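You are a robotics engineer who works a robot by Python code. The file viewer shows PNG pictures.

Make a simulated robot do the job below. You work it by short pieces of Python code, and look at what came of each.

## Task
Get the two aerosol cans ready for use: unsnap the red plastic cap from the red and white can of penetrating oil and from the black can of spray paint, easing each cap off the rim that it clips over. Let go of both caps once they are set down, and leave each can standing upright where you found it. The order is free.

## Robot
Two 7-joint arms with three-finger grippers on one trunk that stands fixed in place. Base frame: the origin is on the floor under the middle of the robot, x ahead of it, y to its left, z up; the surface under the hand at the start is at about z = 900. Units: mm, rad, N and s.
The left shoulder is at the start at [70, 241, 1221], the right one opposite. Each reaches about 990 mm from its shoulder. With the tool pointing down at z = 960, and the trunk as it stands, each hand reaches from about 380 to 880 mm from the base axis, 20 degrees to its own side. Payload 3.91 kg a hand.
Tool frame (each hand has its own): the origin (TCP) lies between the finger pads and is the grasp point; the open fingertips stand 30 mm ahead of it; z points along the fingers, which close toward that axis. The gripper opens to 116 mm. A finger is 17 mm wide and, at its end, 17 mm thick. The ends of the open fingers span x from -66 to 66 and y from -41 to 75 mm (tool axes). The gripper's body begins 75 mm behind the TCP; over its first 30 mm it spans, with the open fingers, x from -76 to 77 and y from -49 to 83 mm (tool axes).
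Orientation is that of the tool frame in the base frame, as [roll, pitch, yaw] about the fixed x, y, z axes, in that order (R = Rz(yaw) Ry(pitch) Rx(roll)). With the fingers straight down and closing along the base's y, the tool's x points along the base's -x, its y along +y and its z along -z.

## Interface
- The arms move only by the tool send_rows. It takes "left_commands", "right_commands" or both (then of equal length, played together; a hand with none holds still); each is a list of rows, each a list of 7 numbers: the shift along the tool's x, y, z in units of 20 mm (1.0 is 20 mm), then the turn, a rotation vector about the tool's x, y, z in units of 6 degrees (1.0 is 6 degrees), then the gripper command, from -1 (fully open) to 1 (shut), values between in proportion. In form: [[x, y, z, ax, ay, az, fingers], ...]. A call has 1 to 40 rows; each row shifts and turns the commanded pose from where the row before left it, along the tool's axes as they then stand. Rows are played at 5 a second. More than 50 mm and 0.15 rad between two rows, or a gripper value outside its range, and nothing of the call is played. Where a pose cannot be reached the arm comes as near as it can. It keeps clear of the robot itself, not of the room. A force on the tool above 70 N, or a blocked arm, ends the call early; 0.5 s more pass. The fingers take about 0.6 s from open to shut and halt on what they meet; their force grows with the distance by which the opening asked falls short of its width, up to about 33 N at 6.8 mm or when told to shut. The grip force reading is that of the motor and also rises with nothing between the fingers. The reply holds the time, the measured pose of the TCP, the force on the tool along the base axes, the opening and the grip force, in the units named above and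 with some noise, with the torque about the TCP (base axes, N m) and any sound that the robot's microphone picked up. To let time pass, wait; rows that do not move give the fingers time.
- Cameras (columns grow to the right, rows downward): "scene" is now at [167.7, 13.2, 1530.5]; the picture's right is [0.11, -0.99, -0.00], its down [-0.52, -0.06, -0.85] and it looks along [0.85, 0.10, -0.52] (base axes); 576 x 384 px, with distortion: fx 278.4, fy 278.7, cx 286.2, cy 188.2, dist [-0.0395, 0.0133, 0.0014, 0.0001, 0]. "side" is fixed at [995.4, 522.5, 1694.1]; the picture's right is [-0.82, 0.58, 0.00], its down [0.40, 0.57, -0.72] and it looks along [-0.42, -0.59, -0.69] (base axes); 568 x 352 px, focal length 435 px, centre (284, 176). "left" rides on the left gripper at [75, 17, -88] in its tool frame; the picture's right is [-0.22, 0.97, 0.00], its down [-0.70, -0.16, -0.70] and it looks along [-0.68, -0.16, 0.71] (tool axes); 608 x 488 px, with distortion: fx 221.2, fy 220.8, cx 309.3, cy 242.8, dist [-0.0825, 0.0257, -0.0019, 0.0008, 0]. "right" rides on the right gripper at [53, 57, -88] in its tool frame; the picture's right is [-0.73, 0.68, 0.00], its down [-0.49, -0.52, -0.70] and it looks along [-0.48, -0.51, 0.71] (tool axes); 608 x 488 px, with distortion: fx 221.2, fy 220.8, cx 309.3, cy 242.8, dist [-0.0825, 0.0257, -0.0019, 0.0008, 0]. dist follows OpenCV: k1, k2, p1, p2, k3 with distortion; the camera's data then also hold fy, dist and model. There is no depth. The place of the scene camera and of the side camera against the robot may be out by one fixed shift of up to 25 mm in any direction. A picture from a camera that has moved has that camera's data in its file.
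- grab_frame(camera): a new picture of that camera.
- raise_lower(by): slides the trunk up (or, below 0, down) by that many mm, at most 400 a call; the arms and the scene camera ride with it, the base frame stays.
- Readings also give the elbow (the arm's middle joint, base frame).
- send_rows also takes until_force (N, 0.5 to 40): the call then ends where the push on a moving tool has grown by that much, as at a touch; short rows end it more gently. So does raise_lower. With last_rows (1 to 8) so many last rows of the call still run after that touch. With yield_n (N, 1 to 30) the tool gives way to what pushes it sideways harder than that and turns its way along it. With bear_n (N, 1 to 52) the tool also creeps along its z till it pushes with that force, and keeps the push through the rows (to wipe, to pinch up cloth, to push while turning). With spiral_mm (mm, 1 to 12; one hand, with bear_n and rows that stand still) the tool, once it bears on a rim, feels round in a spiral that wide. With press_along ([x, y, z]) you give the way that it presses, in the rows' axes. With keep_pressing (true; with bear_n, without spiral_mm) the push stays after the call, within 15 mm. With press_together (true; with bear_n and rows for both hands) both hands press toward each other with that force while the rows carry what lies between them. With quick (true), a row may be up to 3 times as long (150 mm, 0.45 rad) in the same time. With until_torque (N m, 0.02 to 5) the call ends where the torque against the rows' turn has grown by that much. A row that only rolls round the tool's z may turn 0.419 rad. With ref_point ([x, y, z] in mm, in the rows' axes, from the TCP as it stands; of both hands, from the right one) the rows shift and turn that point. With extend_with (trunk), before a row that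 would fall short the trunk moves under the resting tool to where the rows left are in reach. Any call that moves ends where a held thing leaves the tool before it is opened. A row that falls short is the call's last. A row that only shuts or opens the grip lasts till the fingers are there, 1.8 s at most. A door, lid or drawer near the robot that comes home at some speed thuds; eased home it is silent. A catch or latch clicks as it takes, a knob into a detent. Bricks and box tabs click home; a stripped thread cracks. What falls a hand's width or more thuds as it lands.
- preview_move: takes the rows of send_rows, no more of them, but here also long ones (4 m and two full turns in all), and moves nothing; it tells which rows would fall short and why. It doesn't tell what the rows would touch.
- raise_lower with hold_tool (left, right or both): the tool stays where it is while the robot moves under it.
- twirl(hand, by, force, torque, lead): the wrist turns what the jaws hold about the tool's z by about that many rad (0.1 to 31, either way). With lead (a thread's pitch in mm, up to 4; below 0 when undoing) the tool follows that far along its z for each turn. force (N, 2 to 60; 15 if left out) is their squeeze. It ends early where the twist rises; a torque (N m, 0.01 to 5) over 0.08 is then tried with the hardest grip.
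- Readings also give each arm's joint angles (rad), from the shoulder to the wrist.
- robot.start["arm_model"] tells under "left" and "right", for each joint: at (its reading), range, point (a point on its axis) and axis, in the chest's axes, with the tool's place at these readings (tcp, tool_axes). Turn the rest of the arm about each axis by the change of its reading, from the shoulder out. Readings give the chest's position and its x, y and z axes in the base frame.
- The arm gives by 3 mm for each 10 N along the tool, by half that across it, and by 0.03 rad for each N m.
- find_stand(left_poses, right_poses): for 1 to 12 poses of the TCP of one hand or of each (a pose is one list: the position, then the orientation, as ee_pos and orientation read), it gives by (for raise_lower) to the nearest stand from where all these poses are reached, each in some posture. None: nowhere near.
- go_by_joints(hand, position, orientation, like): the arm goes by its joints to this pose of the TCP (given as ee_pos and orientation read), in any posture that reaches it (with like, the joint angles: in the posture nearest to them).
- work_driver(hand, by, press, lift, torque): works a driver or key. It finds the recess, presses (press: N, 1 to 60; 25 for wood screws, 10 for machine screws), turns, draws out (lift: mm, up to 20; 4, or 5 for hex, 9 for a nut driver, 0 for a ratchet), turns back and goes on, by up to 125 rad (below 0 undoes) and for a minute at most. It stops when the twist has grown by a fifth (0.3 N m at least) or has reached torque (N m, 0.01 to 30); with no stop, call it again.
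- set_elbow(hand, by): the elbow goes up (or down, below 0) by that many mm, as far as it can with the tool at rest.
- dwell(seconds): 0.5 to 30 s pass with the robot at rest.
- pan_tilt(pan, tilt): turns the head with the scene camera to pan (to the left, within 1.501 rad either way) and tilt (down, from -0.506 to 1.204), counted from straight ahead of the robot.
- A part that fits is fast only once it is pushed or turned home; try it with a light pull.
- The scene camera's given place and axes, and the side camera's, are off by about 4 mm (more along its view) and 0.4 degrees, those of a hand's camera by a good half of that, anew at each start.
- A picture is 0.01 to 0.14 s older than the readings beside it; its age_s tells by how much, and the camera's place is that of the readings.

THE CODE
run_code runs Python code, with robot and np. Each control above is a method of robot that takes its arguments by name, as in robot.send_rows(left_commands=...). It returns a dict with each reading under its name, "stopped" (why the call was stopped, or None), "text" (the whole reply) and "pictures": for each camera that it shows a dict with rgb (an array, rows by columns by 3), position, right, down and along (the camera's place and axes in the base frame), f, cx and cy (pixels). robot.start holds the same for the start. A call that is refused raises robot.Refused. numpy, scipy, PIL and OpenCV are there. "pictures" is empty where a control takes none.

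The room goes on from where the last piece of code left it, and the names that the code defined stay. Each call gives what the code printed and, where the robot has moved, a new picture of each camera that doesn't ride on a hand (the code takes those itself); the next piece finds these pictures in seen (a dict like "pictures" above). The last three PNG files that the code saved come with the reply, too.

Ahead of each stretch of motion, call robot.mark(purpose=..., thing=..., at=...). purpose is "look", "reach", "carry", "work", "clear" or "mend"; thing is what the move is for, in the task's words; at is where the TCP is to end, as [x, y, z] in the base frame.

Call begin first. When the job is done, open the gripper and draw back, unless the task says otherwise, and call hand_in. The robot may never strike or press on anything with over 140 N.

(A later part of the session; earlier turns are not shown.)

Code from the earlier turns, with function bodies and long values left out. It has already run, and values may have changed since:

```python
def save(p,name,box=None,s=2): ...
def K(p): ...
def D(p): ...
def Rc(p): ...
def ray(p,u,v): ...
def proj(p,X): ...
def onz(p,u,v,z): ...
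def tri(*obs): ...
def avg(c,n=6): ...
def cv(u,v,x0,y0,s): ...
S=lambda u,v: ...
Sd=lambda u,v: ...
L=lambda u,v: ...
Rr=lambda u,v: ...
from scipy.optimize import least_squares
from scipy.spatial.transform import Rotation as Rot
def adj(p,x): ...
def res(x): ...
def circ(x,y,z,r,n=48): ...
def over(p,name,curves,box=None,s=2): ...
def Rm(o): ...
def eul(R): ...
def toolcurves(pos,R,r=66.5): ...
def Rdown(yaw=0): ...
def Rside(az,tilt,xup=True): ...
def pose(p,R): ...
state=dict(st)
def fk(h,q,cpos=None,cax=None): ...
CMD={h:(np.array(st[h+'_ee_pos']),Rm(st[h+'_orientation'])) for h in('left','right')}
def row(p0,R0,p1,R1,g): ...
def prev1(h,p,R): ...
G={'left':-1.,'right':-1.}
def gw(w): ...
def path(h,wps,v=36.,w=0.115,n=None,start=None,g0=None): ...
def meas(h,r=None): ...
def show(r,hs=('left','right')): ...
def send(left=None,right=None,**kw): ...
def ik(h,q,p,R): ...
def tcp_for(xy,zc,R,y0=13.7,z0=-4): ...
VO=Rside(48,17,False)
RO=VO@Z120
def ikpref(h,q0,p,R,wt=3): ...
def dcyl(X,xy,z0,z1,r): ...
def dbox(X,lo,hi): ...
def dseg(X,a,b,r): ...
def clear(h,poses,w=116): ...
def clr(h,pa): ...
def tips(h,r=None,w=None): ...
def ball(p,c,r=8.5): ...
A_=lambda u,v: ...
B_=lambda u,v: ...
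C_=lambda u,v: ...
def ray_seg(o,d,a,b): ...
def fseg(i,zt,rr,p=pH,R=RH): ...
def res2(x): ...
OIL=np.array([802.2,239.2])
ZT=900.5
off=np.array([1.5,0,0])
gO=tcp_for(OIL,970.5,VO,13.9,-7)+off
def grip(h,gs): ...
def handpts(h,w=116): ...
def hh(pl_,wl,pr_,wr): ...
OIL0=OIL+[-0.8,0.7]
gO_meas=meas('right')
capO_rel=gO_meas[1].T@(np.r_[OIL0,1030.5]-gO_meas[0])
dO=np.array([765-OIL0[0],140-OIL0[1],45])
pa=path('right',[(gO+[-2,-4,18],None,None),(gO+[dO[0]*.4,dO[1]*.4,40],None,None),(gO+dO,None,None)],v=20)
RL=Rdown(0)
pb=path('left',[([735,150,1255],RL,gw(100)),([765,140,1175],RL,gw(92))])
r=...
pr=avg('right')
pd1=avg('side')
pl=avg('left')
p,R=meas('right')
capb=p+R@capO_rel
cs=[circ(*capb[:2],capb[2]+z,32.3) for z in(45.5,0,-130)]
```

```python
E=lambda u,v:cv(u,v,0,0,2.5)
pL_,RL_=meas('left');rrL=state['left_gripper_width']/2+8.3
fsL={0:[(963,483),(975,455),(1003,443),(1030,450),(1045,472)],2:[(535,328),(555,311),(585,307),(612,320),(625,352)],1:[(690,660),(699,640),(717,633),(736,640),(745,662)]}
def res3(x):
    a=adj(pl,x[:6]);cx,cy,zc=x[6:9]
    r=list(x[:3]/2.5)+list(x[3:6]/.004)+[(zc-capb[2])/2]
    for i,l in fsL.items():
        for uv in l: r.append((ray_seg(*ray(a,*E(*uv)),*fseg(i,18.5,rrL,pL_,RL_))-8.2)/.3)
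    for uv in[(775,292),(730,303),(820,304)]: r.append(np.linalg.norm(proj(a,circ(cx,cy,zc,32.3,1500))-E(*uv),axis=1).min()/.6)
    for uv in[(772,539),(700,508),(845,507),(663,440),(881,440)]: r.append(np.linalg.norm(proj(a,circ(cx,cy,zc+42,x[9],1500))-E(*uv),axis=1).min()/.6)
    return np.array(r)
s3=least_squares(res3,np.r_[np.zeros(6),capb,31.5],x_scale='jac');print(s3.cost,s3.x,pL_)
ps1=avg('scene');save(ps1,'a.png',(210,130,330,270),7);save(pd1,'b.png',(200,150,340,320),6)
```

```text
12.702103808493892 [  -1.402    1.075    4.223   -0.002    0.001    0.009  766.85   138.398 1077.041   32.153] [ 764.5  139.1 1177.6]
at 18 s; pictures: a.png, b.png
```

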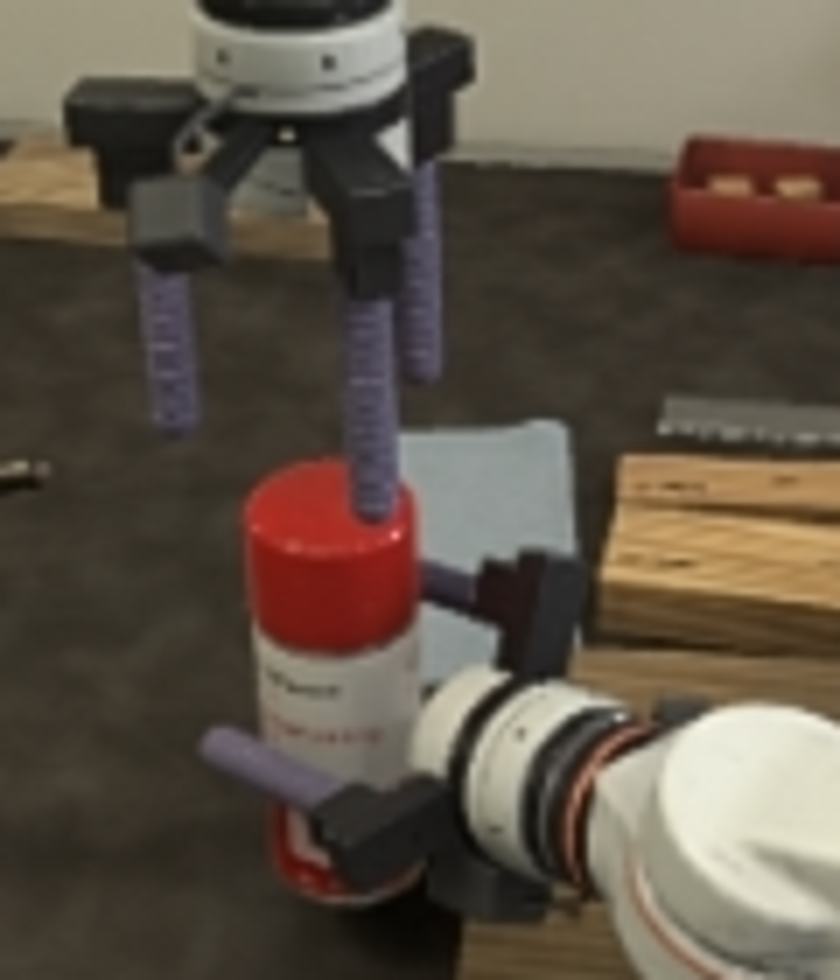

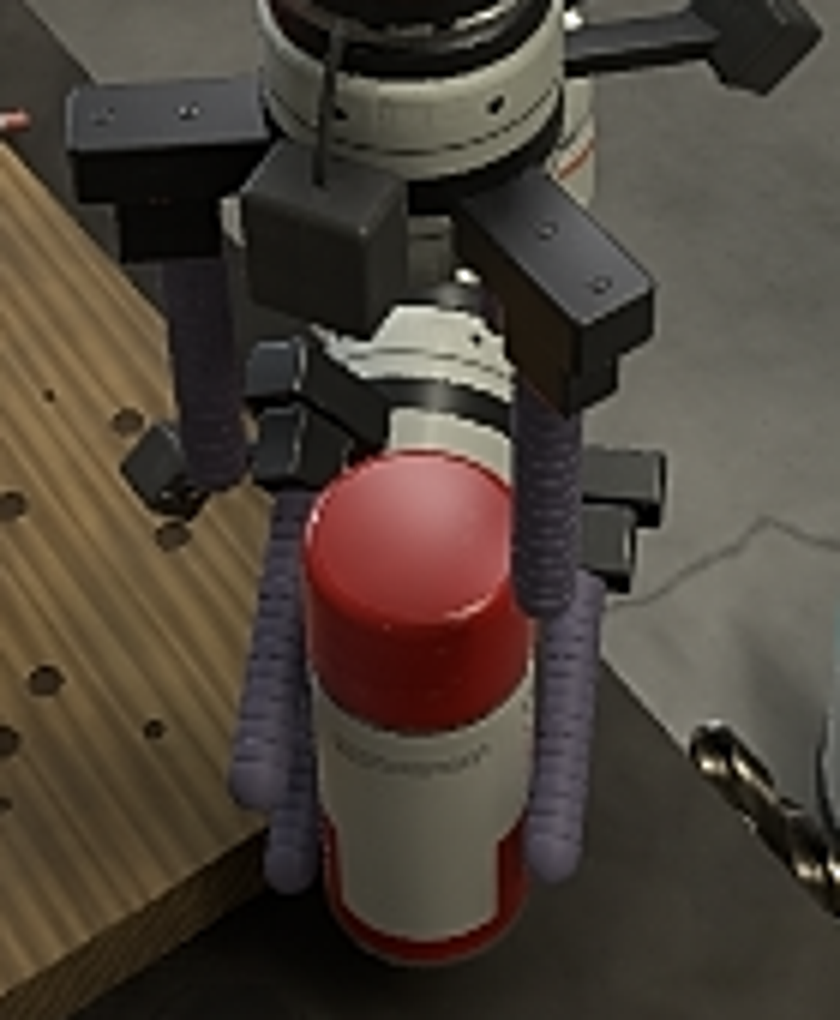

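```python
RL=Rdown(10)
pb=path('left',[([767,139.2,1135],RL,gw(82)),([767,139.2,1108.5],RL,gw(78))],v=16)
print(len(pb[0]),clr('left',pb),robot.preview_move(left_commands=pb[0])['text'])
r=send(left=pb)
if not r['stopped'] and np.linalg.norm(r['left_wrist_force'])<3 and np.linalg.norm(meas('left')[0]-CMD['left'][0])<5:
    r=send(left=grip('left',[gw(66),gw(52),gw(45)]))
pr=avg('right');pd1=avg('side');pl=avg('left');ps1=avg('scene')
save(pl,'a.png');save(pr,'b.png');save(pd1,'c.png',(200,150,340,320),6)
```

```text
7 {'oil': 29.6, 'paint': 176.6, 'bench': 179.3, 'board': 143.8, 'bit': 38.1, 'drill': 142.1} every row is in reach
t 19.8 stopped None []
  left [ 764.8  139.  1111.4] err [-2.2 -0.2  2.9] [-0.3  0.1  0.3] F [0.0, 0.1, 0.1] M [0.0, -0.02, 0.0] w 78.6 gf 0.0
  right [ 779.1  134.5 1014.9] err [-3.  -0.5  1.4] [-0.  -0.   0.2] F [-0.6, -0.4, -3.3] M [-0.03, -0.04, -0.01] w 92.5 gf 31.2
t 21.0 stopped None []
  left [ 765.3  139.3 1111.5] err [-1.7  0.1  3. ] [-0.  -0.   0.1] F [0.3, 1.3, -0.2] M [0.05, 0.0, -0.01] w 64.2 gf 32.6
  right [ 779.2  134.3 1015.2] err [-2.9 -0.7  1.7] [ 0.1 -0.   0.1] F [0.0, 0.1, -1.5] M [0.04, -0.07, 0.04] w 92.5 gf 31.4
at 21 s; pictures: scene, side, a.png, b.png, c.png
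```

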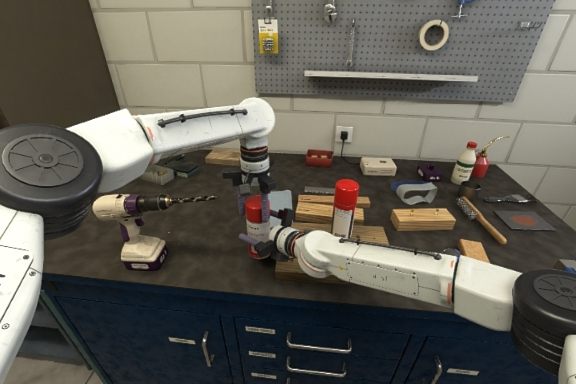

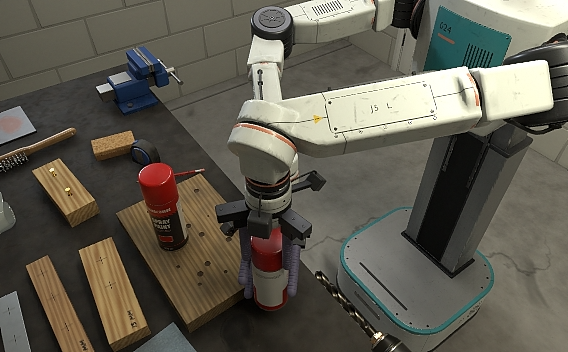

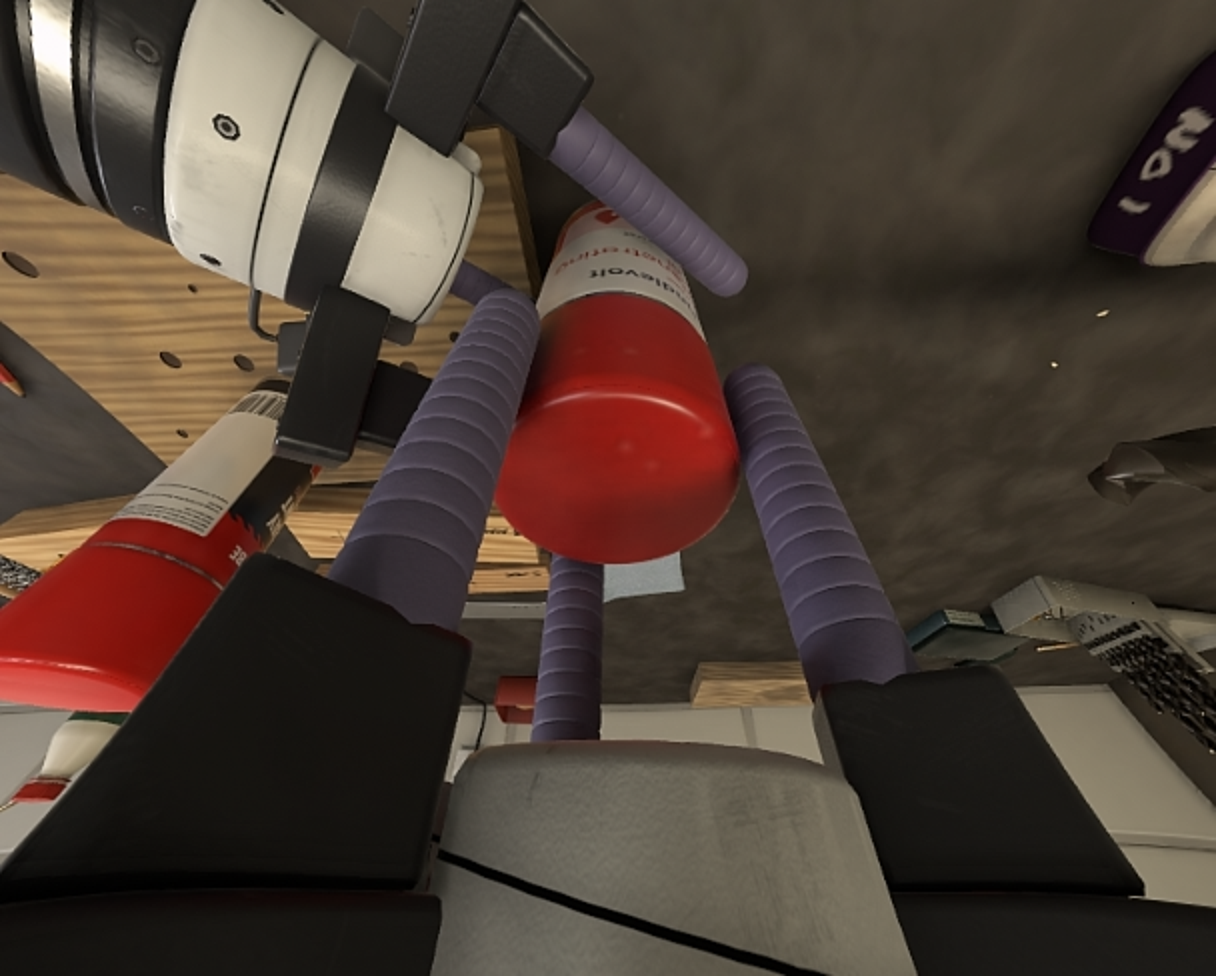

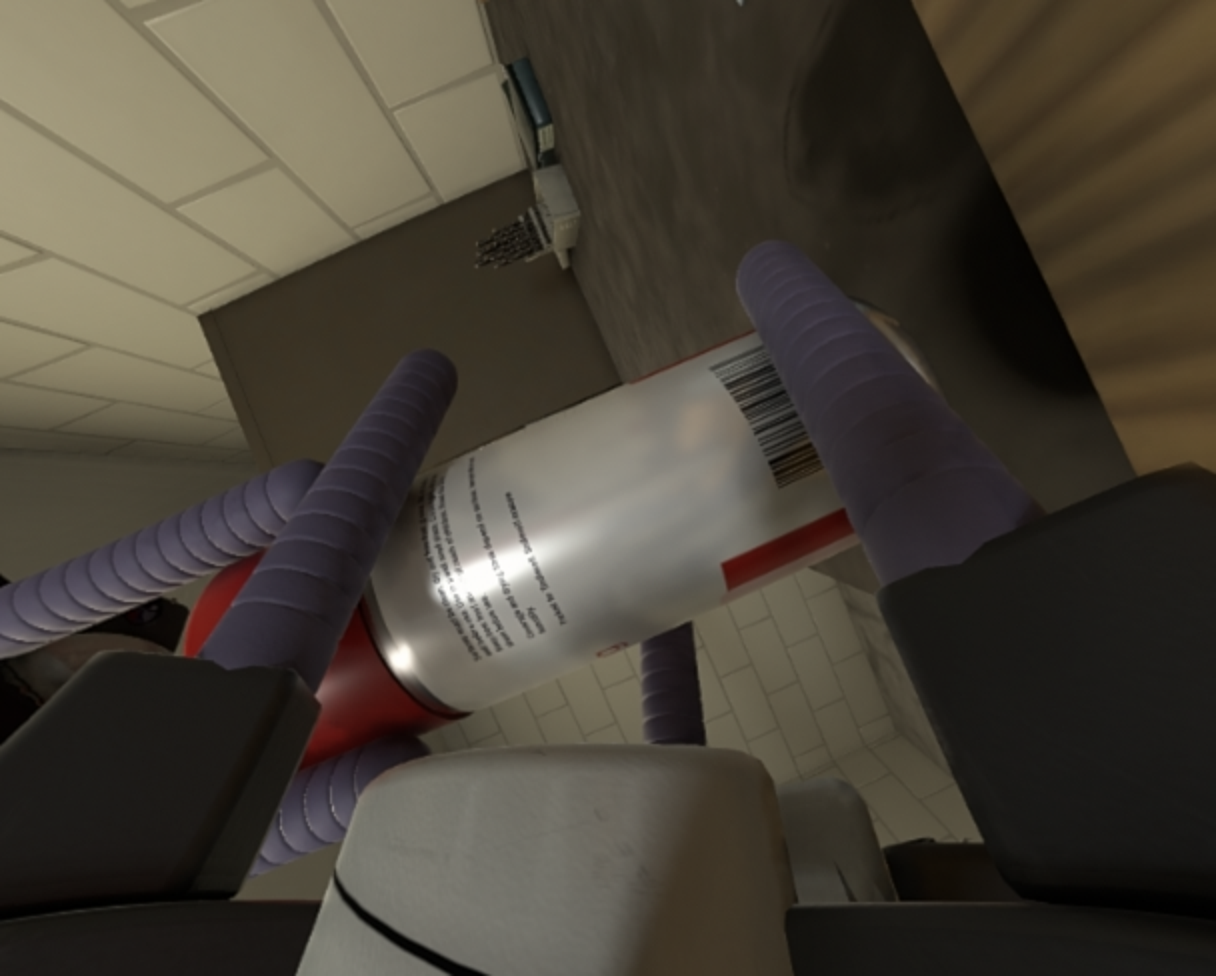

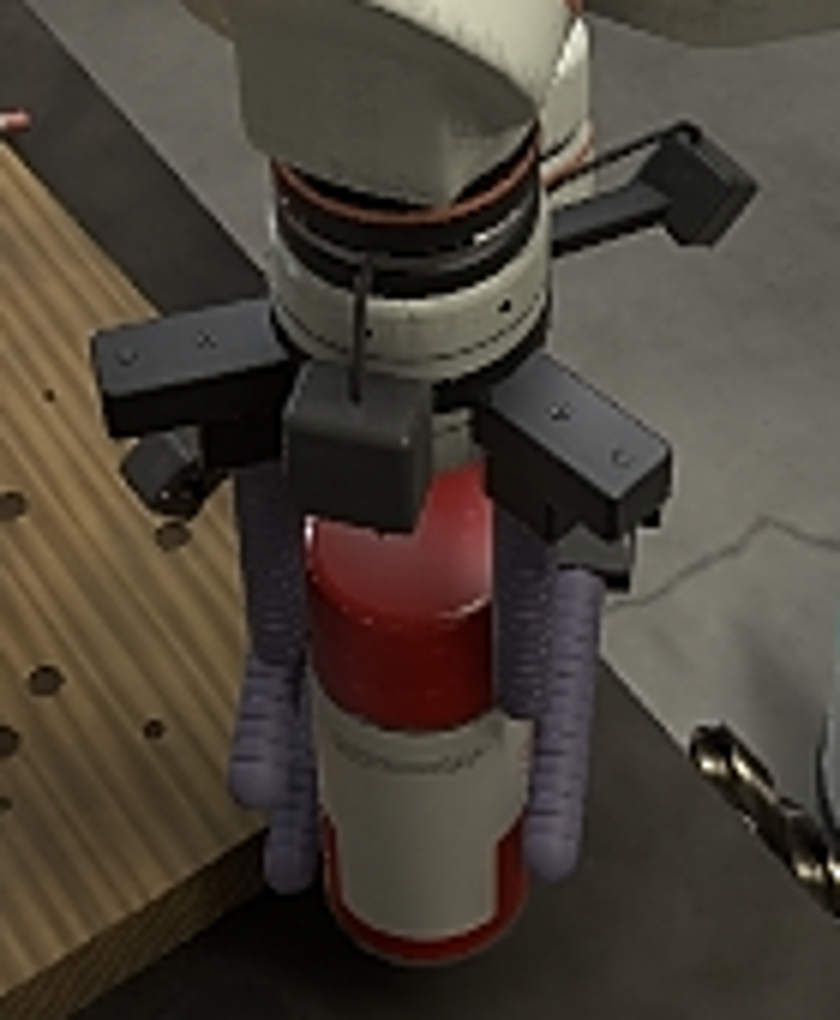

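```python
def ease(base,dz,deg,az):
    p0,R0=base;piv=p0+np.array([0,0,-34.]);Rt=Rot.from_rotvec(np.radians(deg)*np.array([np.cos(np.radians(az)),np.sin(np.radians(az)),0])).as_matrix()
    return piv+[0,0,dz]+Rt@(p0-piv),Rt@R0
baseL=CMD['left']
robot.mark(purpose='work',thing='red plastic cap of the penetrating oil',at=[767.,139.,1172.])
pb=path('left',[(*ease(baseL,14,2.5,48),None)],n=8)
r=send(left=pb);print(r['text'])
pr=avg('right');pd1=avg('side');pl=avg('left');ps1=avg('scene')
save(pl,'a.png');save(pr,'b.png');save(pd1,'c.png',(200,150,340,320),6)
```

```text
t 22.7 stopped None ['heard: pop']
  left [ 765.9  137.1 1123. ] err [-2.2 -1.1  0.5] [-0.3  0.1  0.2] F [-0.9, 0.4, 0.4] M [-0.01, -0.02, -0.01] w 65.4 gf 0.2
  right [ 779.1  134.5 1014.9] err [-3.  -0.5  1.4] [-0.  -0.   0.2] F [-0.6, -0.3, -3.2] M [-0.03, -0.03, 0.0] w 92.5 gf 30.5
time: 22.7
left_ee_pos: [765.9, 137.1, 1123.0]
left_orientation: [3.112, -0.03, -2.964]
left_wrist_force: [-0.9, 0.4, 0.4]
left_moment: [-0.01, -0.02, -0.01]
left_gripper_width: 65.4
left_grip_force: 0.2
left_joint angles: [2.042, 0.19, 0.869, 0.867, -0.267, -1.824, 1.22]
left_elbow: [406.7, 286.9, 1371.1]
right_ee_pos: [779.1, 134.5, 1014.9]
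right_orientation: [-1.91, -0.499, -0.563]
right_wrist_force: [-0.6, -0.3, -3.2]
right_moment: [-0.03, -0.03, 0.0]
right_gripper_width: 92.5
right_grip_force: 30.5
right_joint angles: [1.511, 0.361, 1.316, 1.435, -0.003, 0.272, 2.529]
right_elbow: [425.8, -342.5, 1188.0]
left joints allow a turn about the tool's z of: [4.887, -2.094]
trunk travel left (down, up): [-758.0, 82.0]
chest position: [7.1, 0.3, 1222.1]
chest axes: [[1.0, 0.0, -0.0056], [0.0, 1.0, -0.0002], [0.0056, 0.0002, 1.0]]
head pan, tilt: [0.113, 0.546]
heard: pop
at 23 s; pictures: scene, side, a.png, b.png, c.png
```

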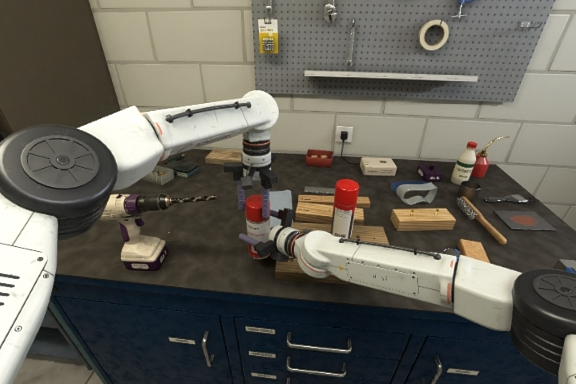

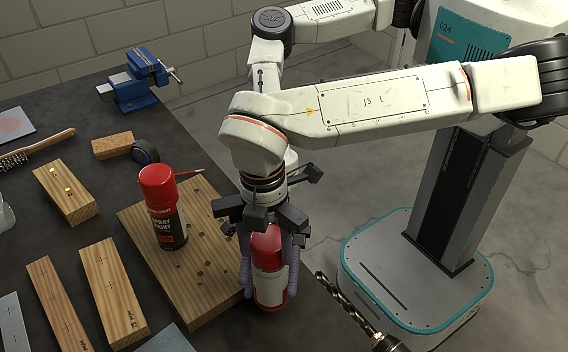

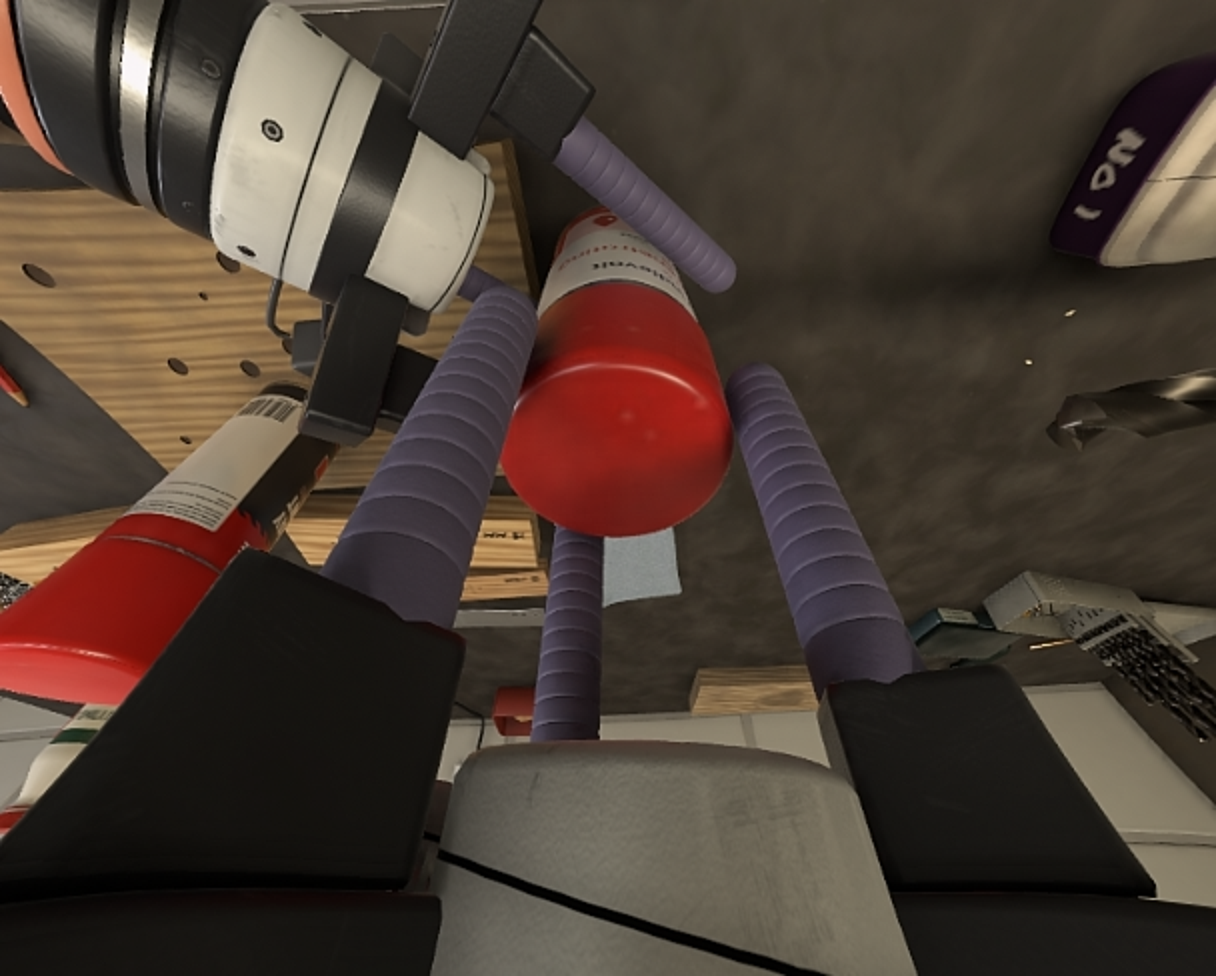

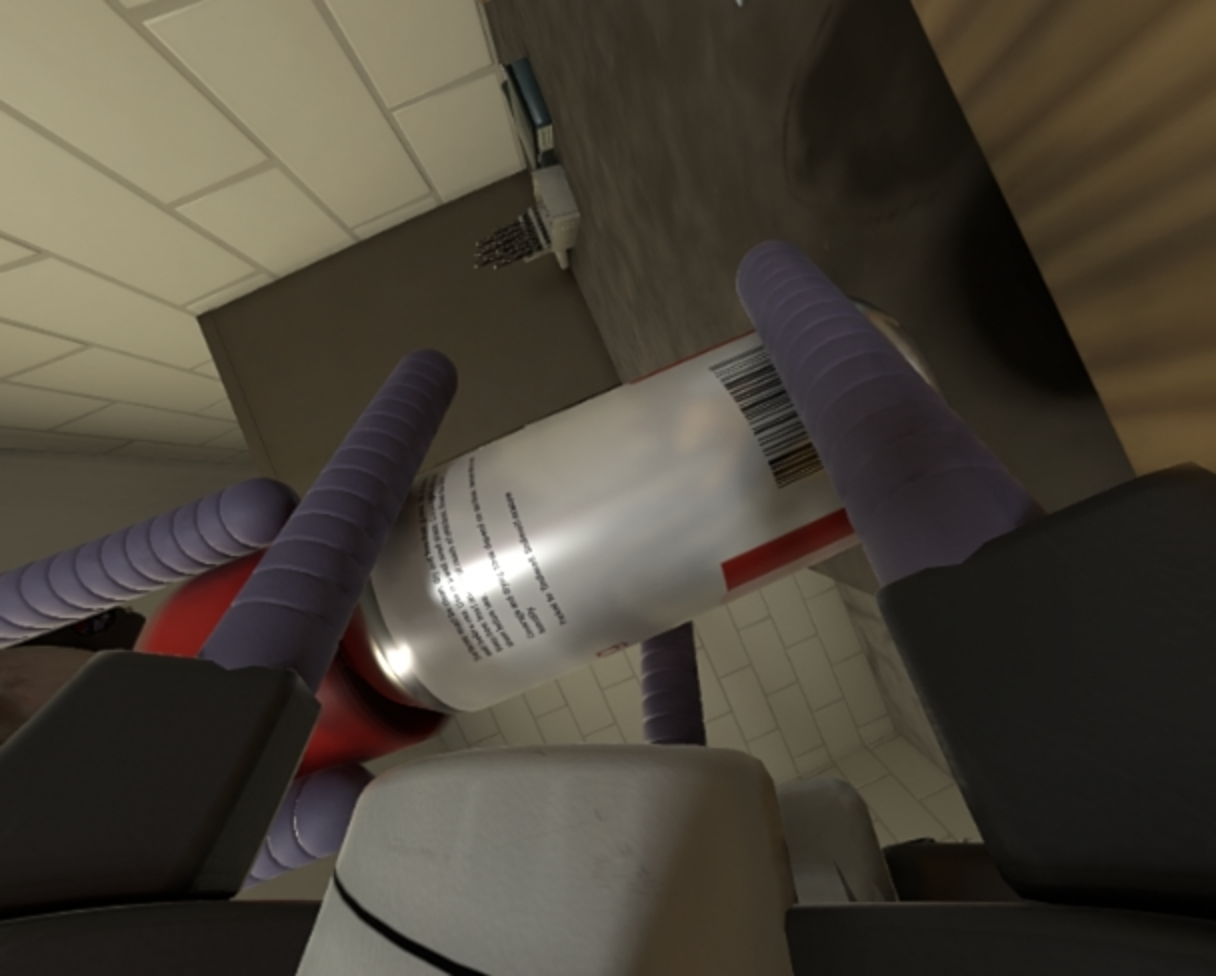

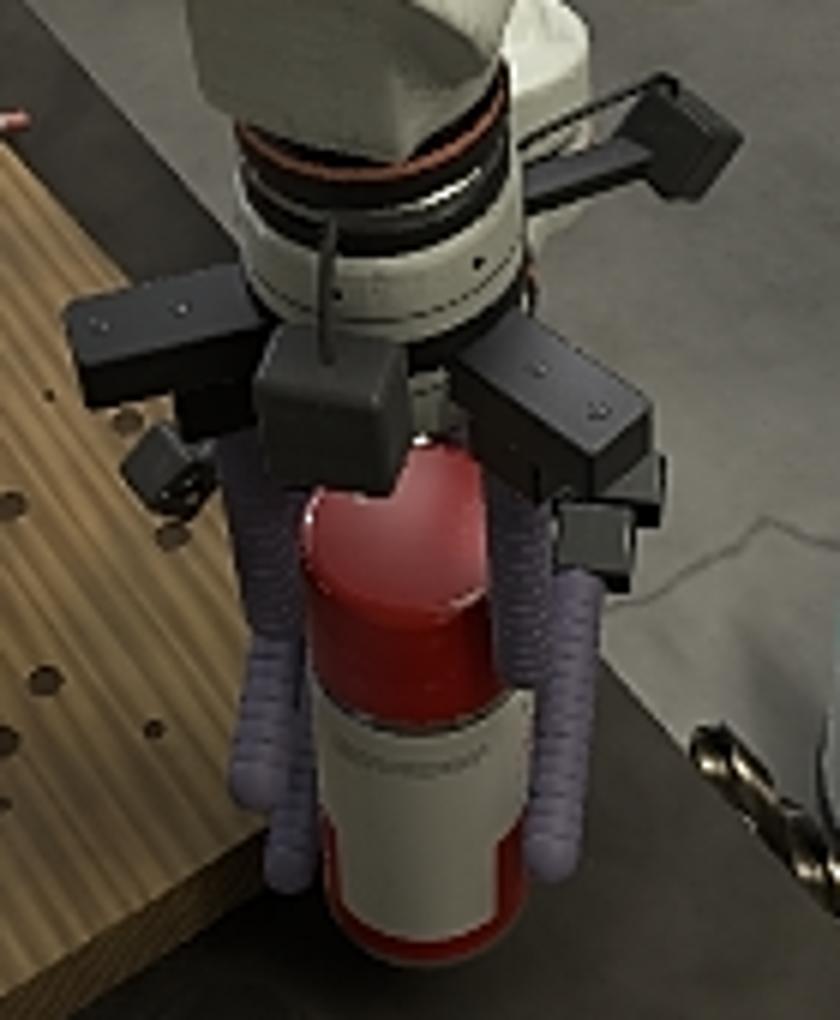

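```python
print(np.array(pb[0]),G,[repr(x[6]) for x in pb[0]])
print(pl['position'],pl['age_s'])
pr=avg('right');pl=avg('left');ps1=avg('scene')
save(pr,'a.png',(0,200,280,460),5);save(ps1,'b.png',(210,130,330,270),7);save(pl,'c.png',(170,110,440,330),5)
```

```text
[[-0.002 -0.003 -0.032 -0.015  0.012  0.     0.224]
 [-0.005 -0.007 -0.085 -0.04   0.031 -0.     0.224]
 [-0.007 -0.009 -0.116 -0.055  0.043 -0.     0.224]
 [-0.007 -0.008 -0.116 -0.055  0.043  0.     0.224]
 [-0.006 -0.008 -0.116 -0.055  0.043  0.     0.224]
 [-0.006 -0.007 -0.116 -0.055  0.043 -0.     0.224]
 [-0.004 -0.005 -0.085 -0.04   0.031  0.     0.224]
 [-0.001 -0.002 -0.032 -0.015  0.012  0.     0.224]] {'left': 0.22413793103448276, 'right': -0.2068965517241379} ['0.22413793103448276', '0.22413793103448276', '0.22413793103448276', '0.22413793103448276', '0.22413793103448276', '0.22413793103448276', '0.22413793103448276', '0.22413793103448276']
[ 693.   139.1 1214.7] 0.034
at 23 s; pictures: a.png, b.png, c.png
```

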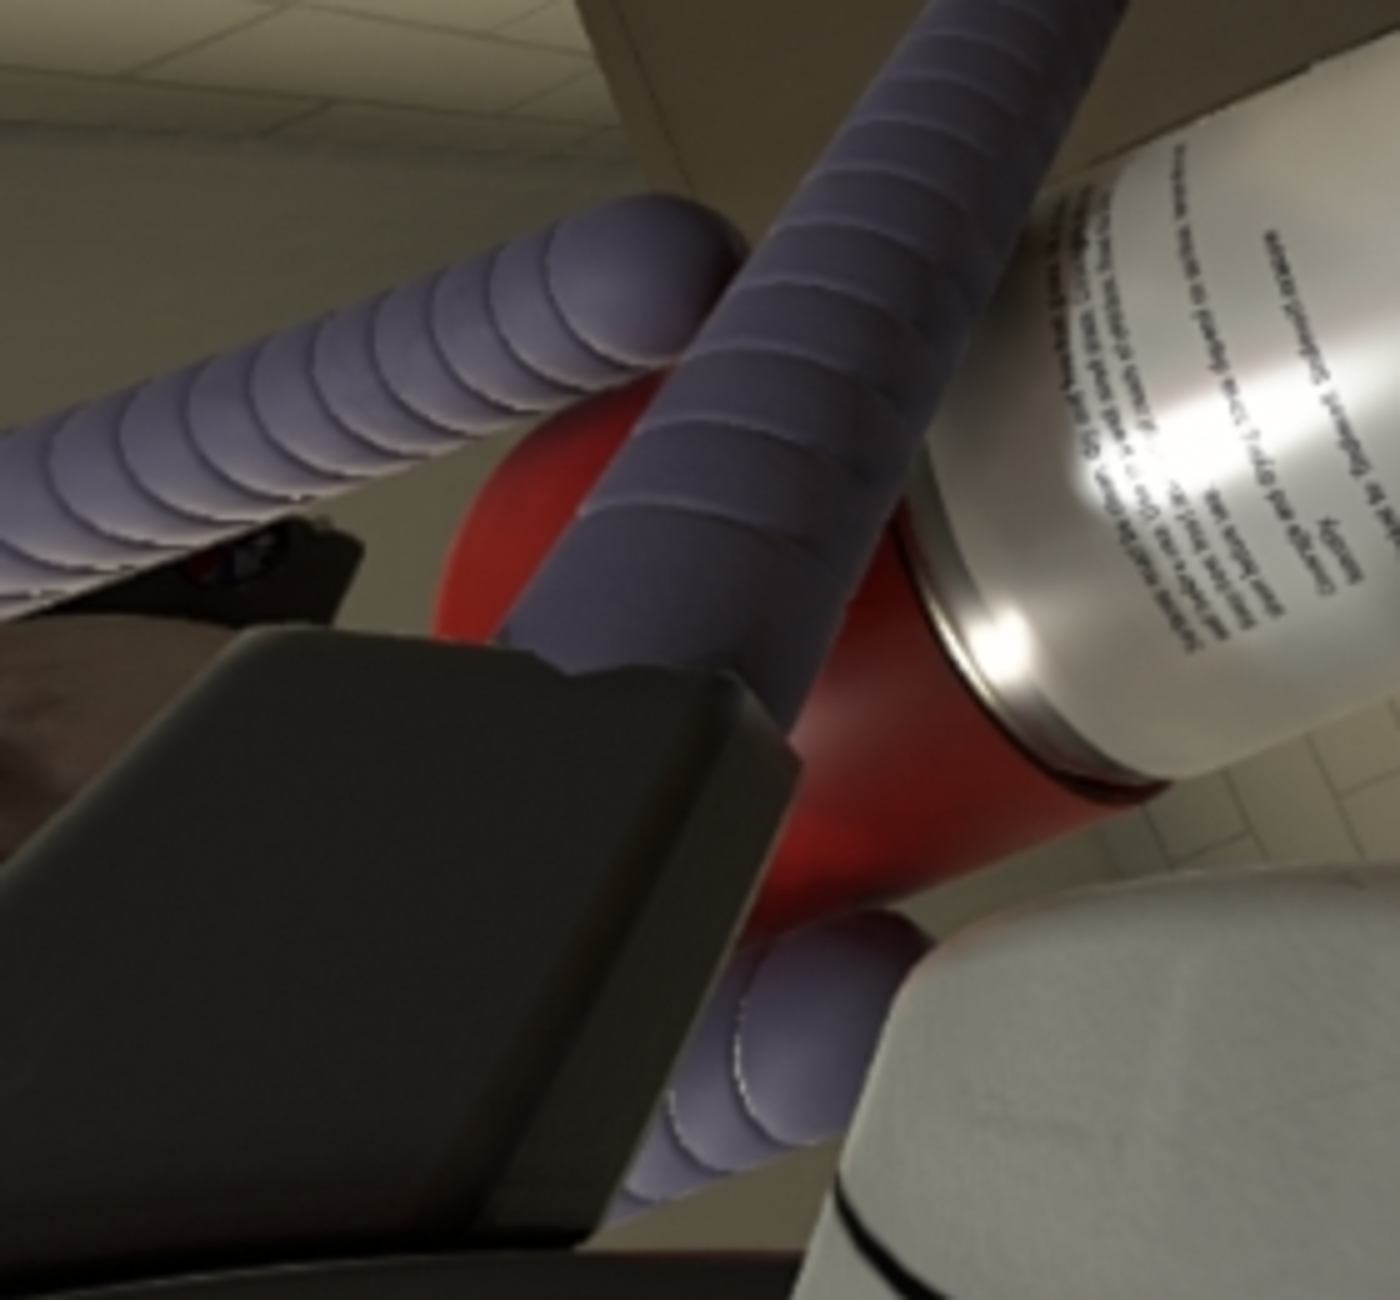

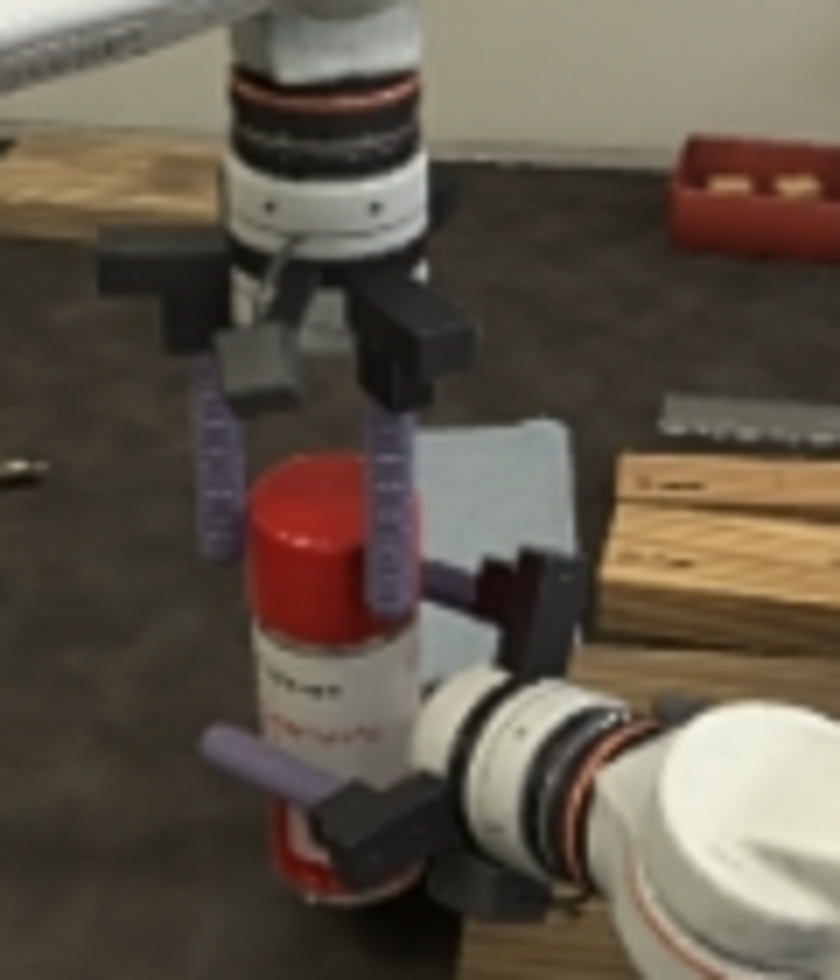

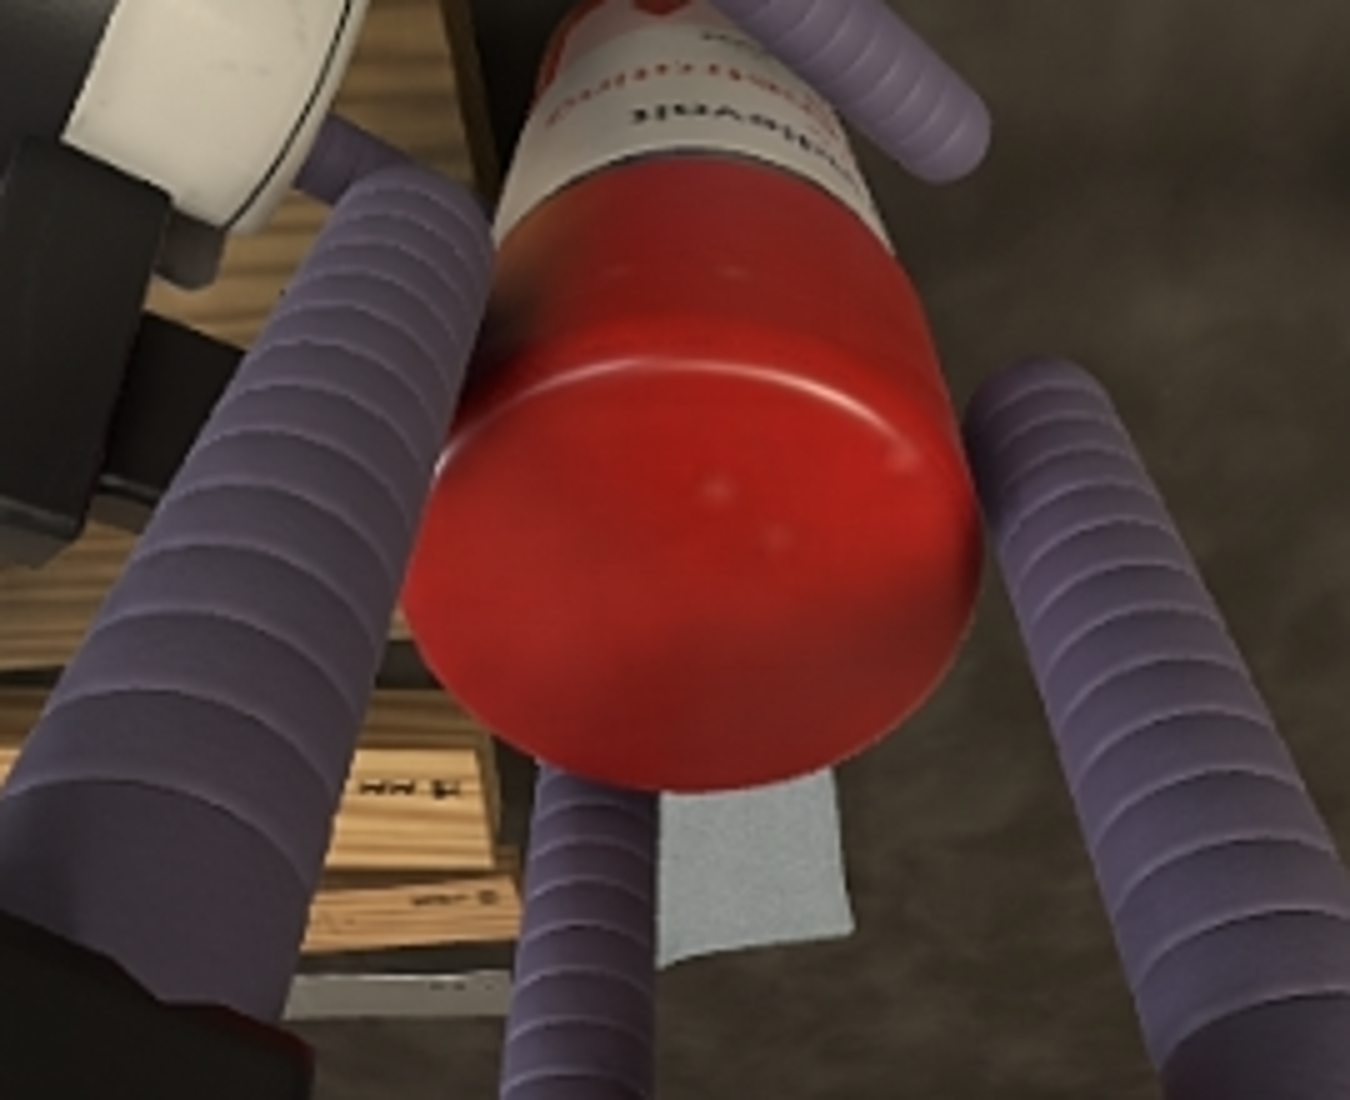

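```python
robot.mark(purpose='mend',thing='red plastic cap of the penetrating oil',at=[float(a) for a in CMD['left'][0]])
r=send(left=grip('left',[1,1]))
pr=avg('right');pl=avg('left')
save(pr,'a.png',(0,200,280,460),4);save(pl,'c.png',(170,110,440,330),4)
```

```text
t 23.8 stopped None []
  left [ 766.1  137.1 1123. ] err [-2.  -1.1  0.5] [-0.2  0.1  0.2] F [0.3, 0.5, 0.4] M [-0.01, 0.02, 0.04] w 64.2 gf 32.7
  right [ 779.1  134.4 1014.8] err [-3.  -0.6  1.3] [ 0.  -0.1  0.3] F [0.4, -0.7, -2.8] M [0.0, -0.07, 0.0] w 92.5 gf 30.8
at 24 s; pictures: scene, side, a.png, c.png
```

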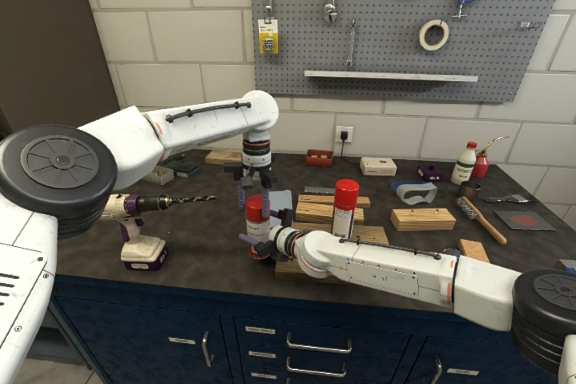

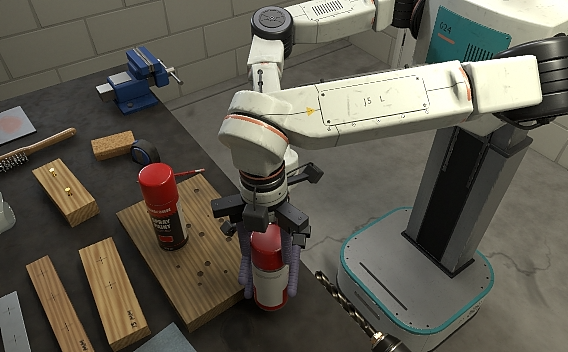

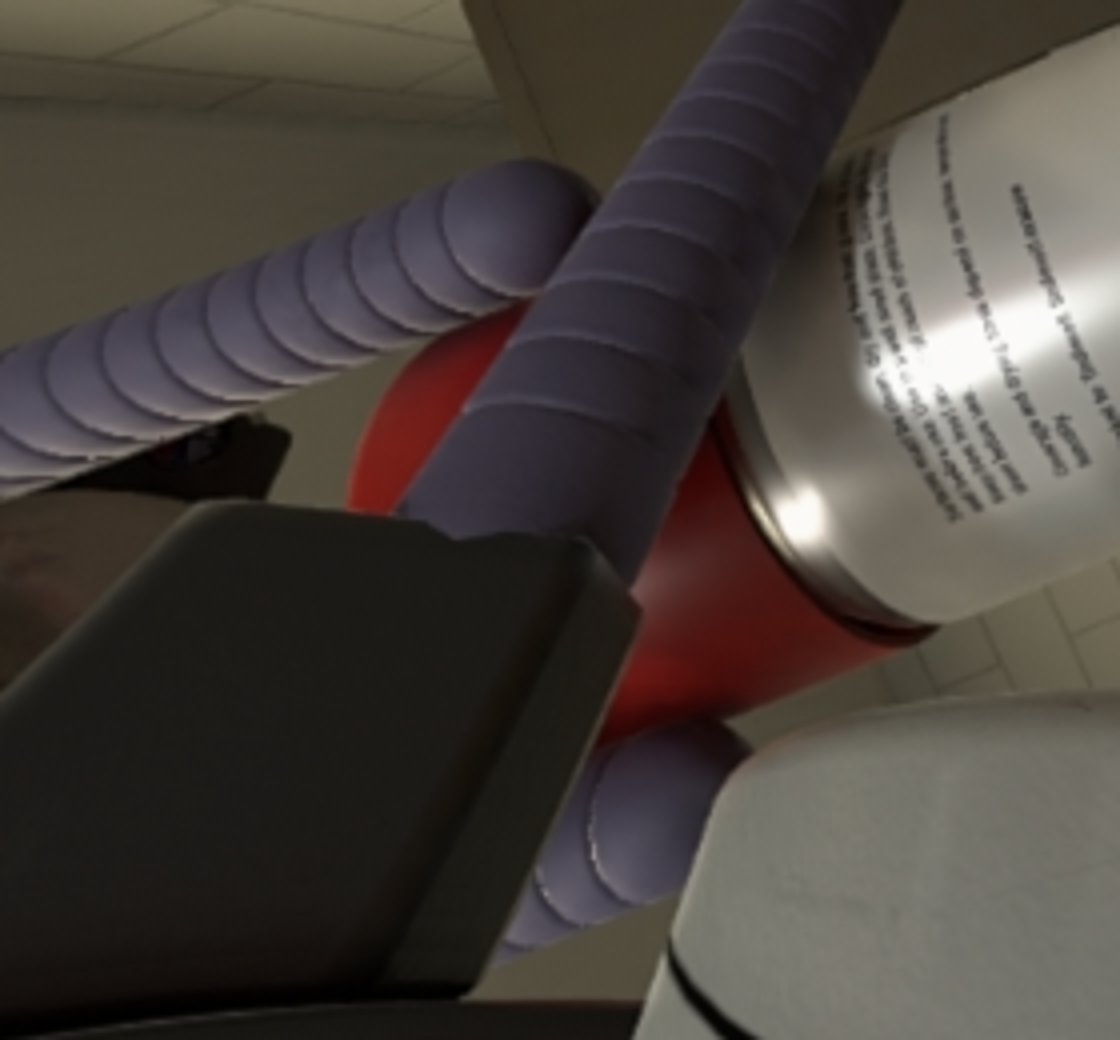

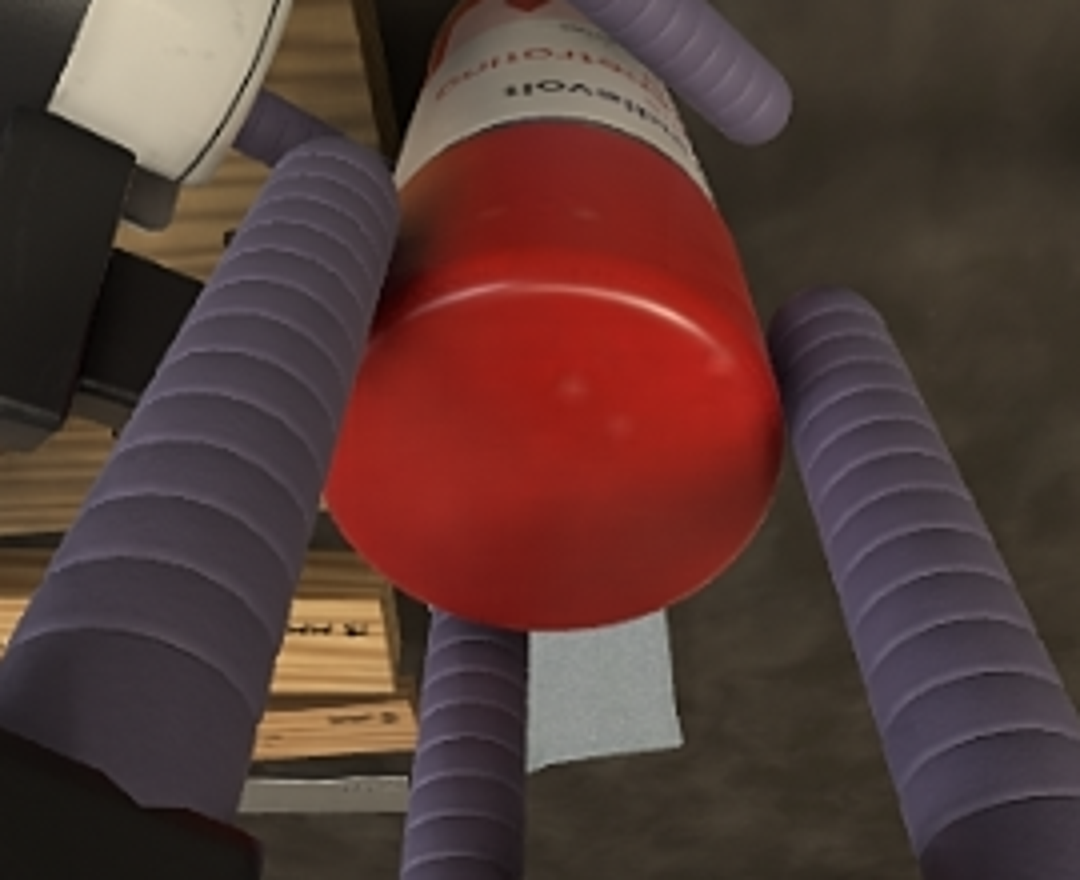

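```python
robot.mark(purpose='work',thing='red plastic cap of the penetrating oil',at=[767.,139.,1180.])
pb=path('left',[([767,139.2,1180],RL,None)],n=7)
r=send(left=pb)
pr=avg('right');pl=avg('left');ps1=avg('scene')
save(pr,'a.png');save(ps1,'b.png',(210,130,330,270),7);save(pl,'c.png',(170,110,440,330),4)
```

```text
t 25.4 stopped None []
  left [ 766.2  137.4 1181.5] err [-0.8 -1.8  1.5] [-0.1  0.2  0.2] F [-0.4, -0.4, 0.2] M [0.01, 0.01, 0.0] w 64.2 gf 32.8
  right [ 779.3  134.5 1014.8] err [-2.8 -0.5  1.3] [0.  0.  0.1] F [-0.2, -0.5, -3.7] M [0.02, -0.04, 0.0] w 92.5 gf 30.7
at 25 s; pictures: scene, side, a.png, b.png, c.png
```

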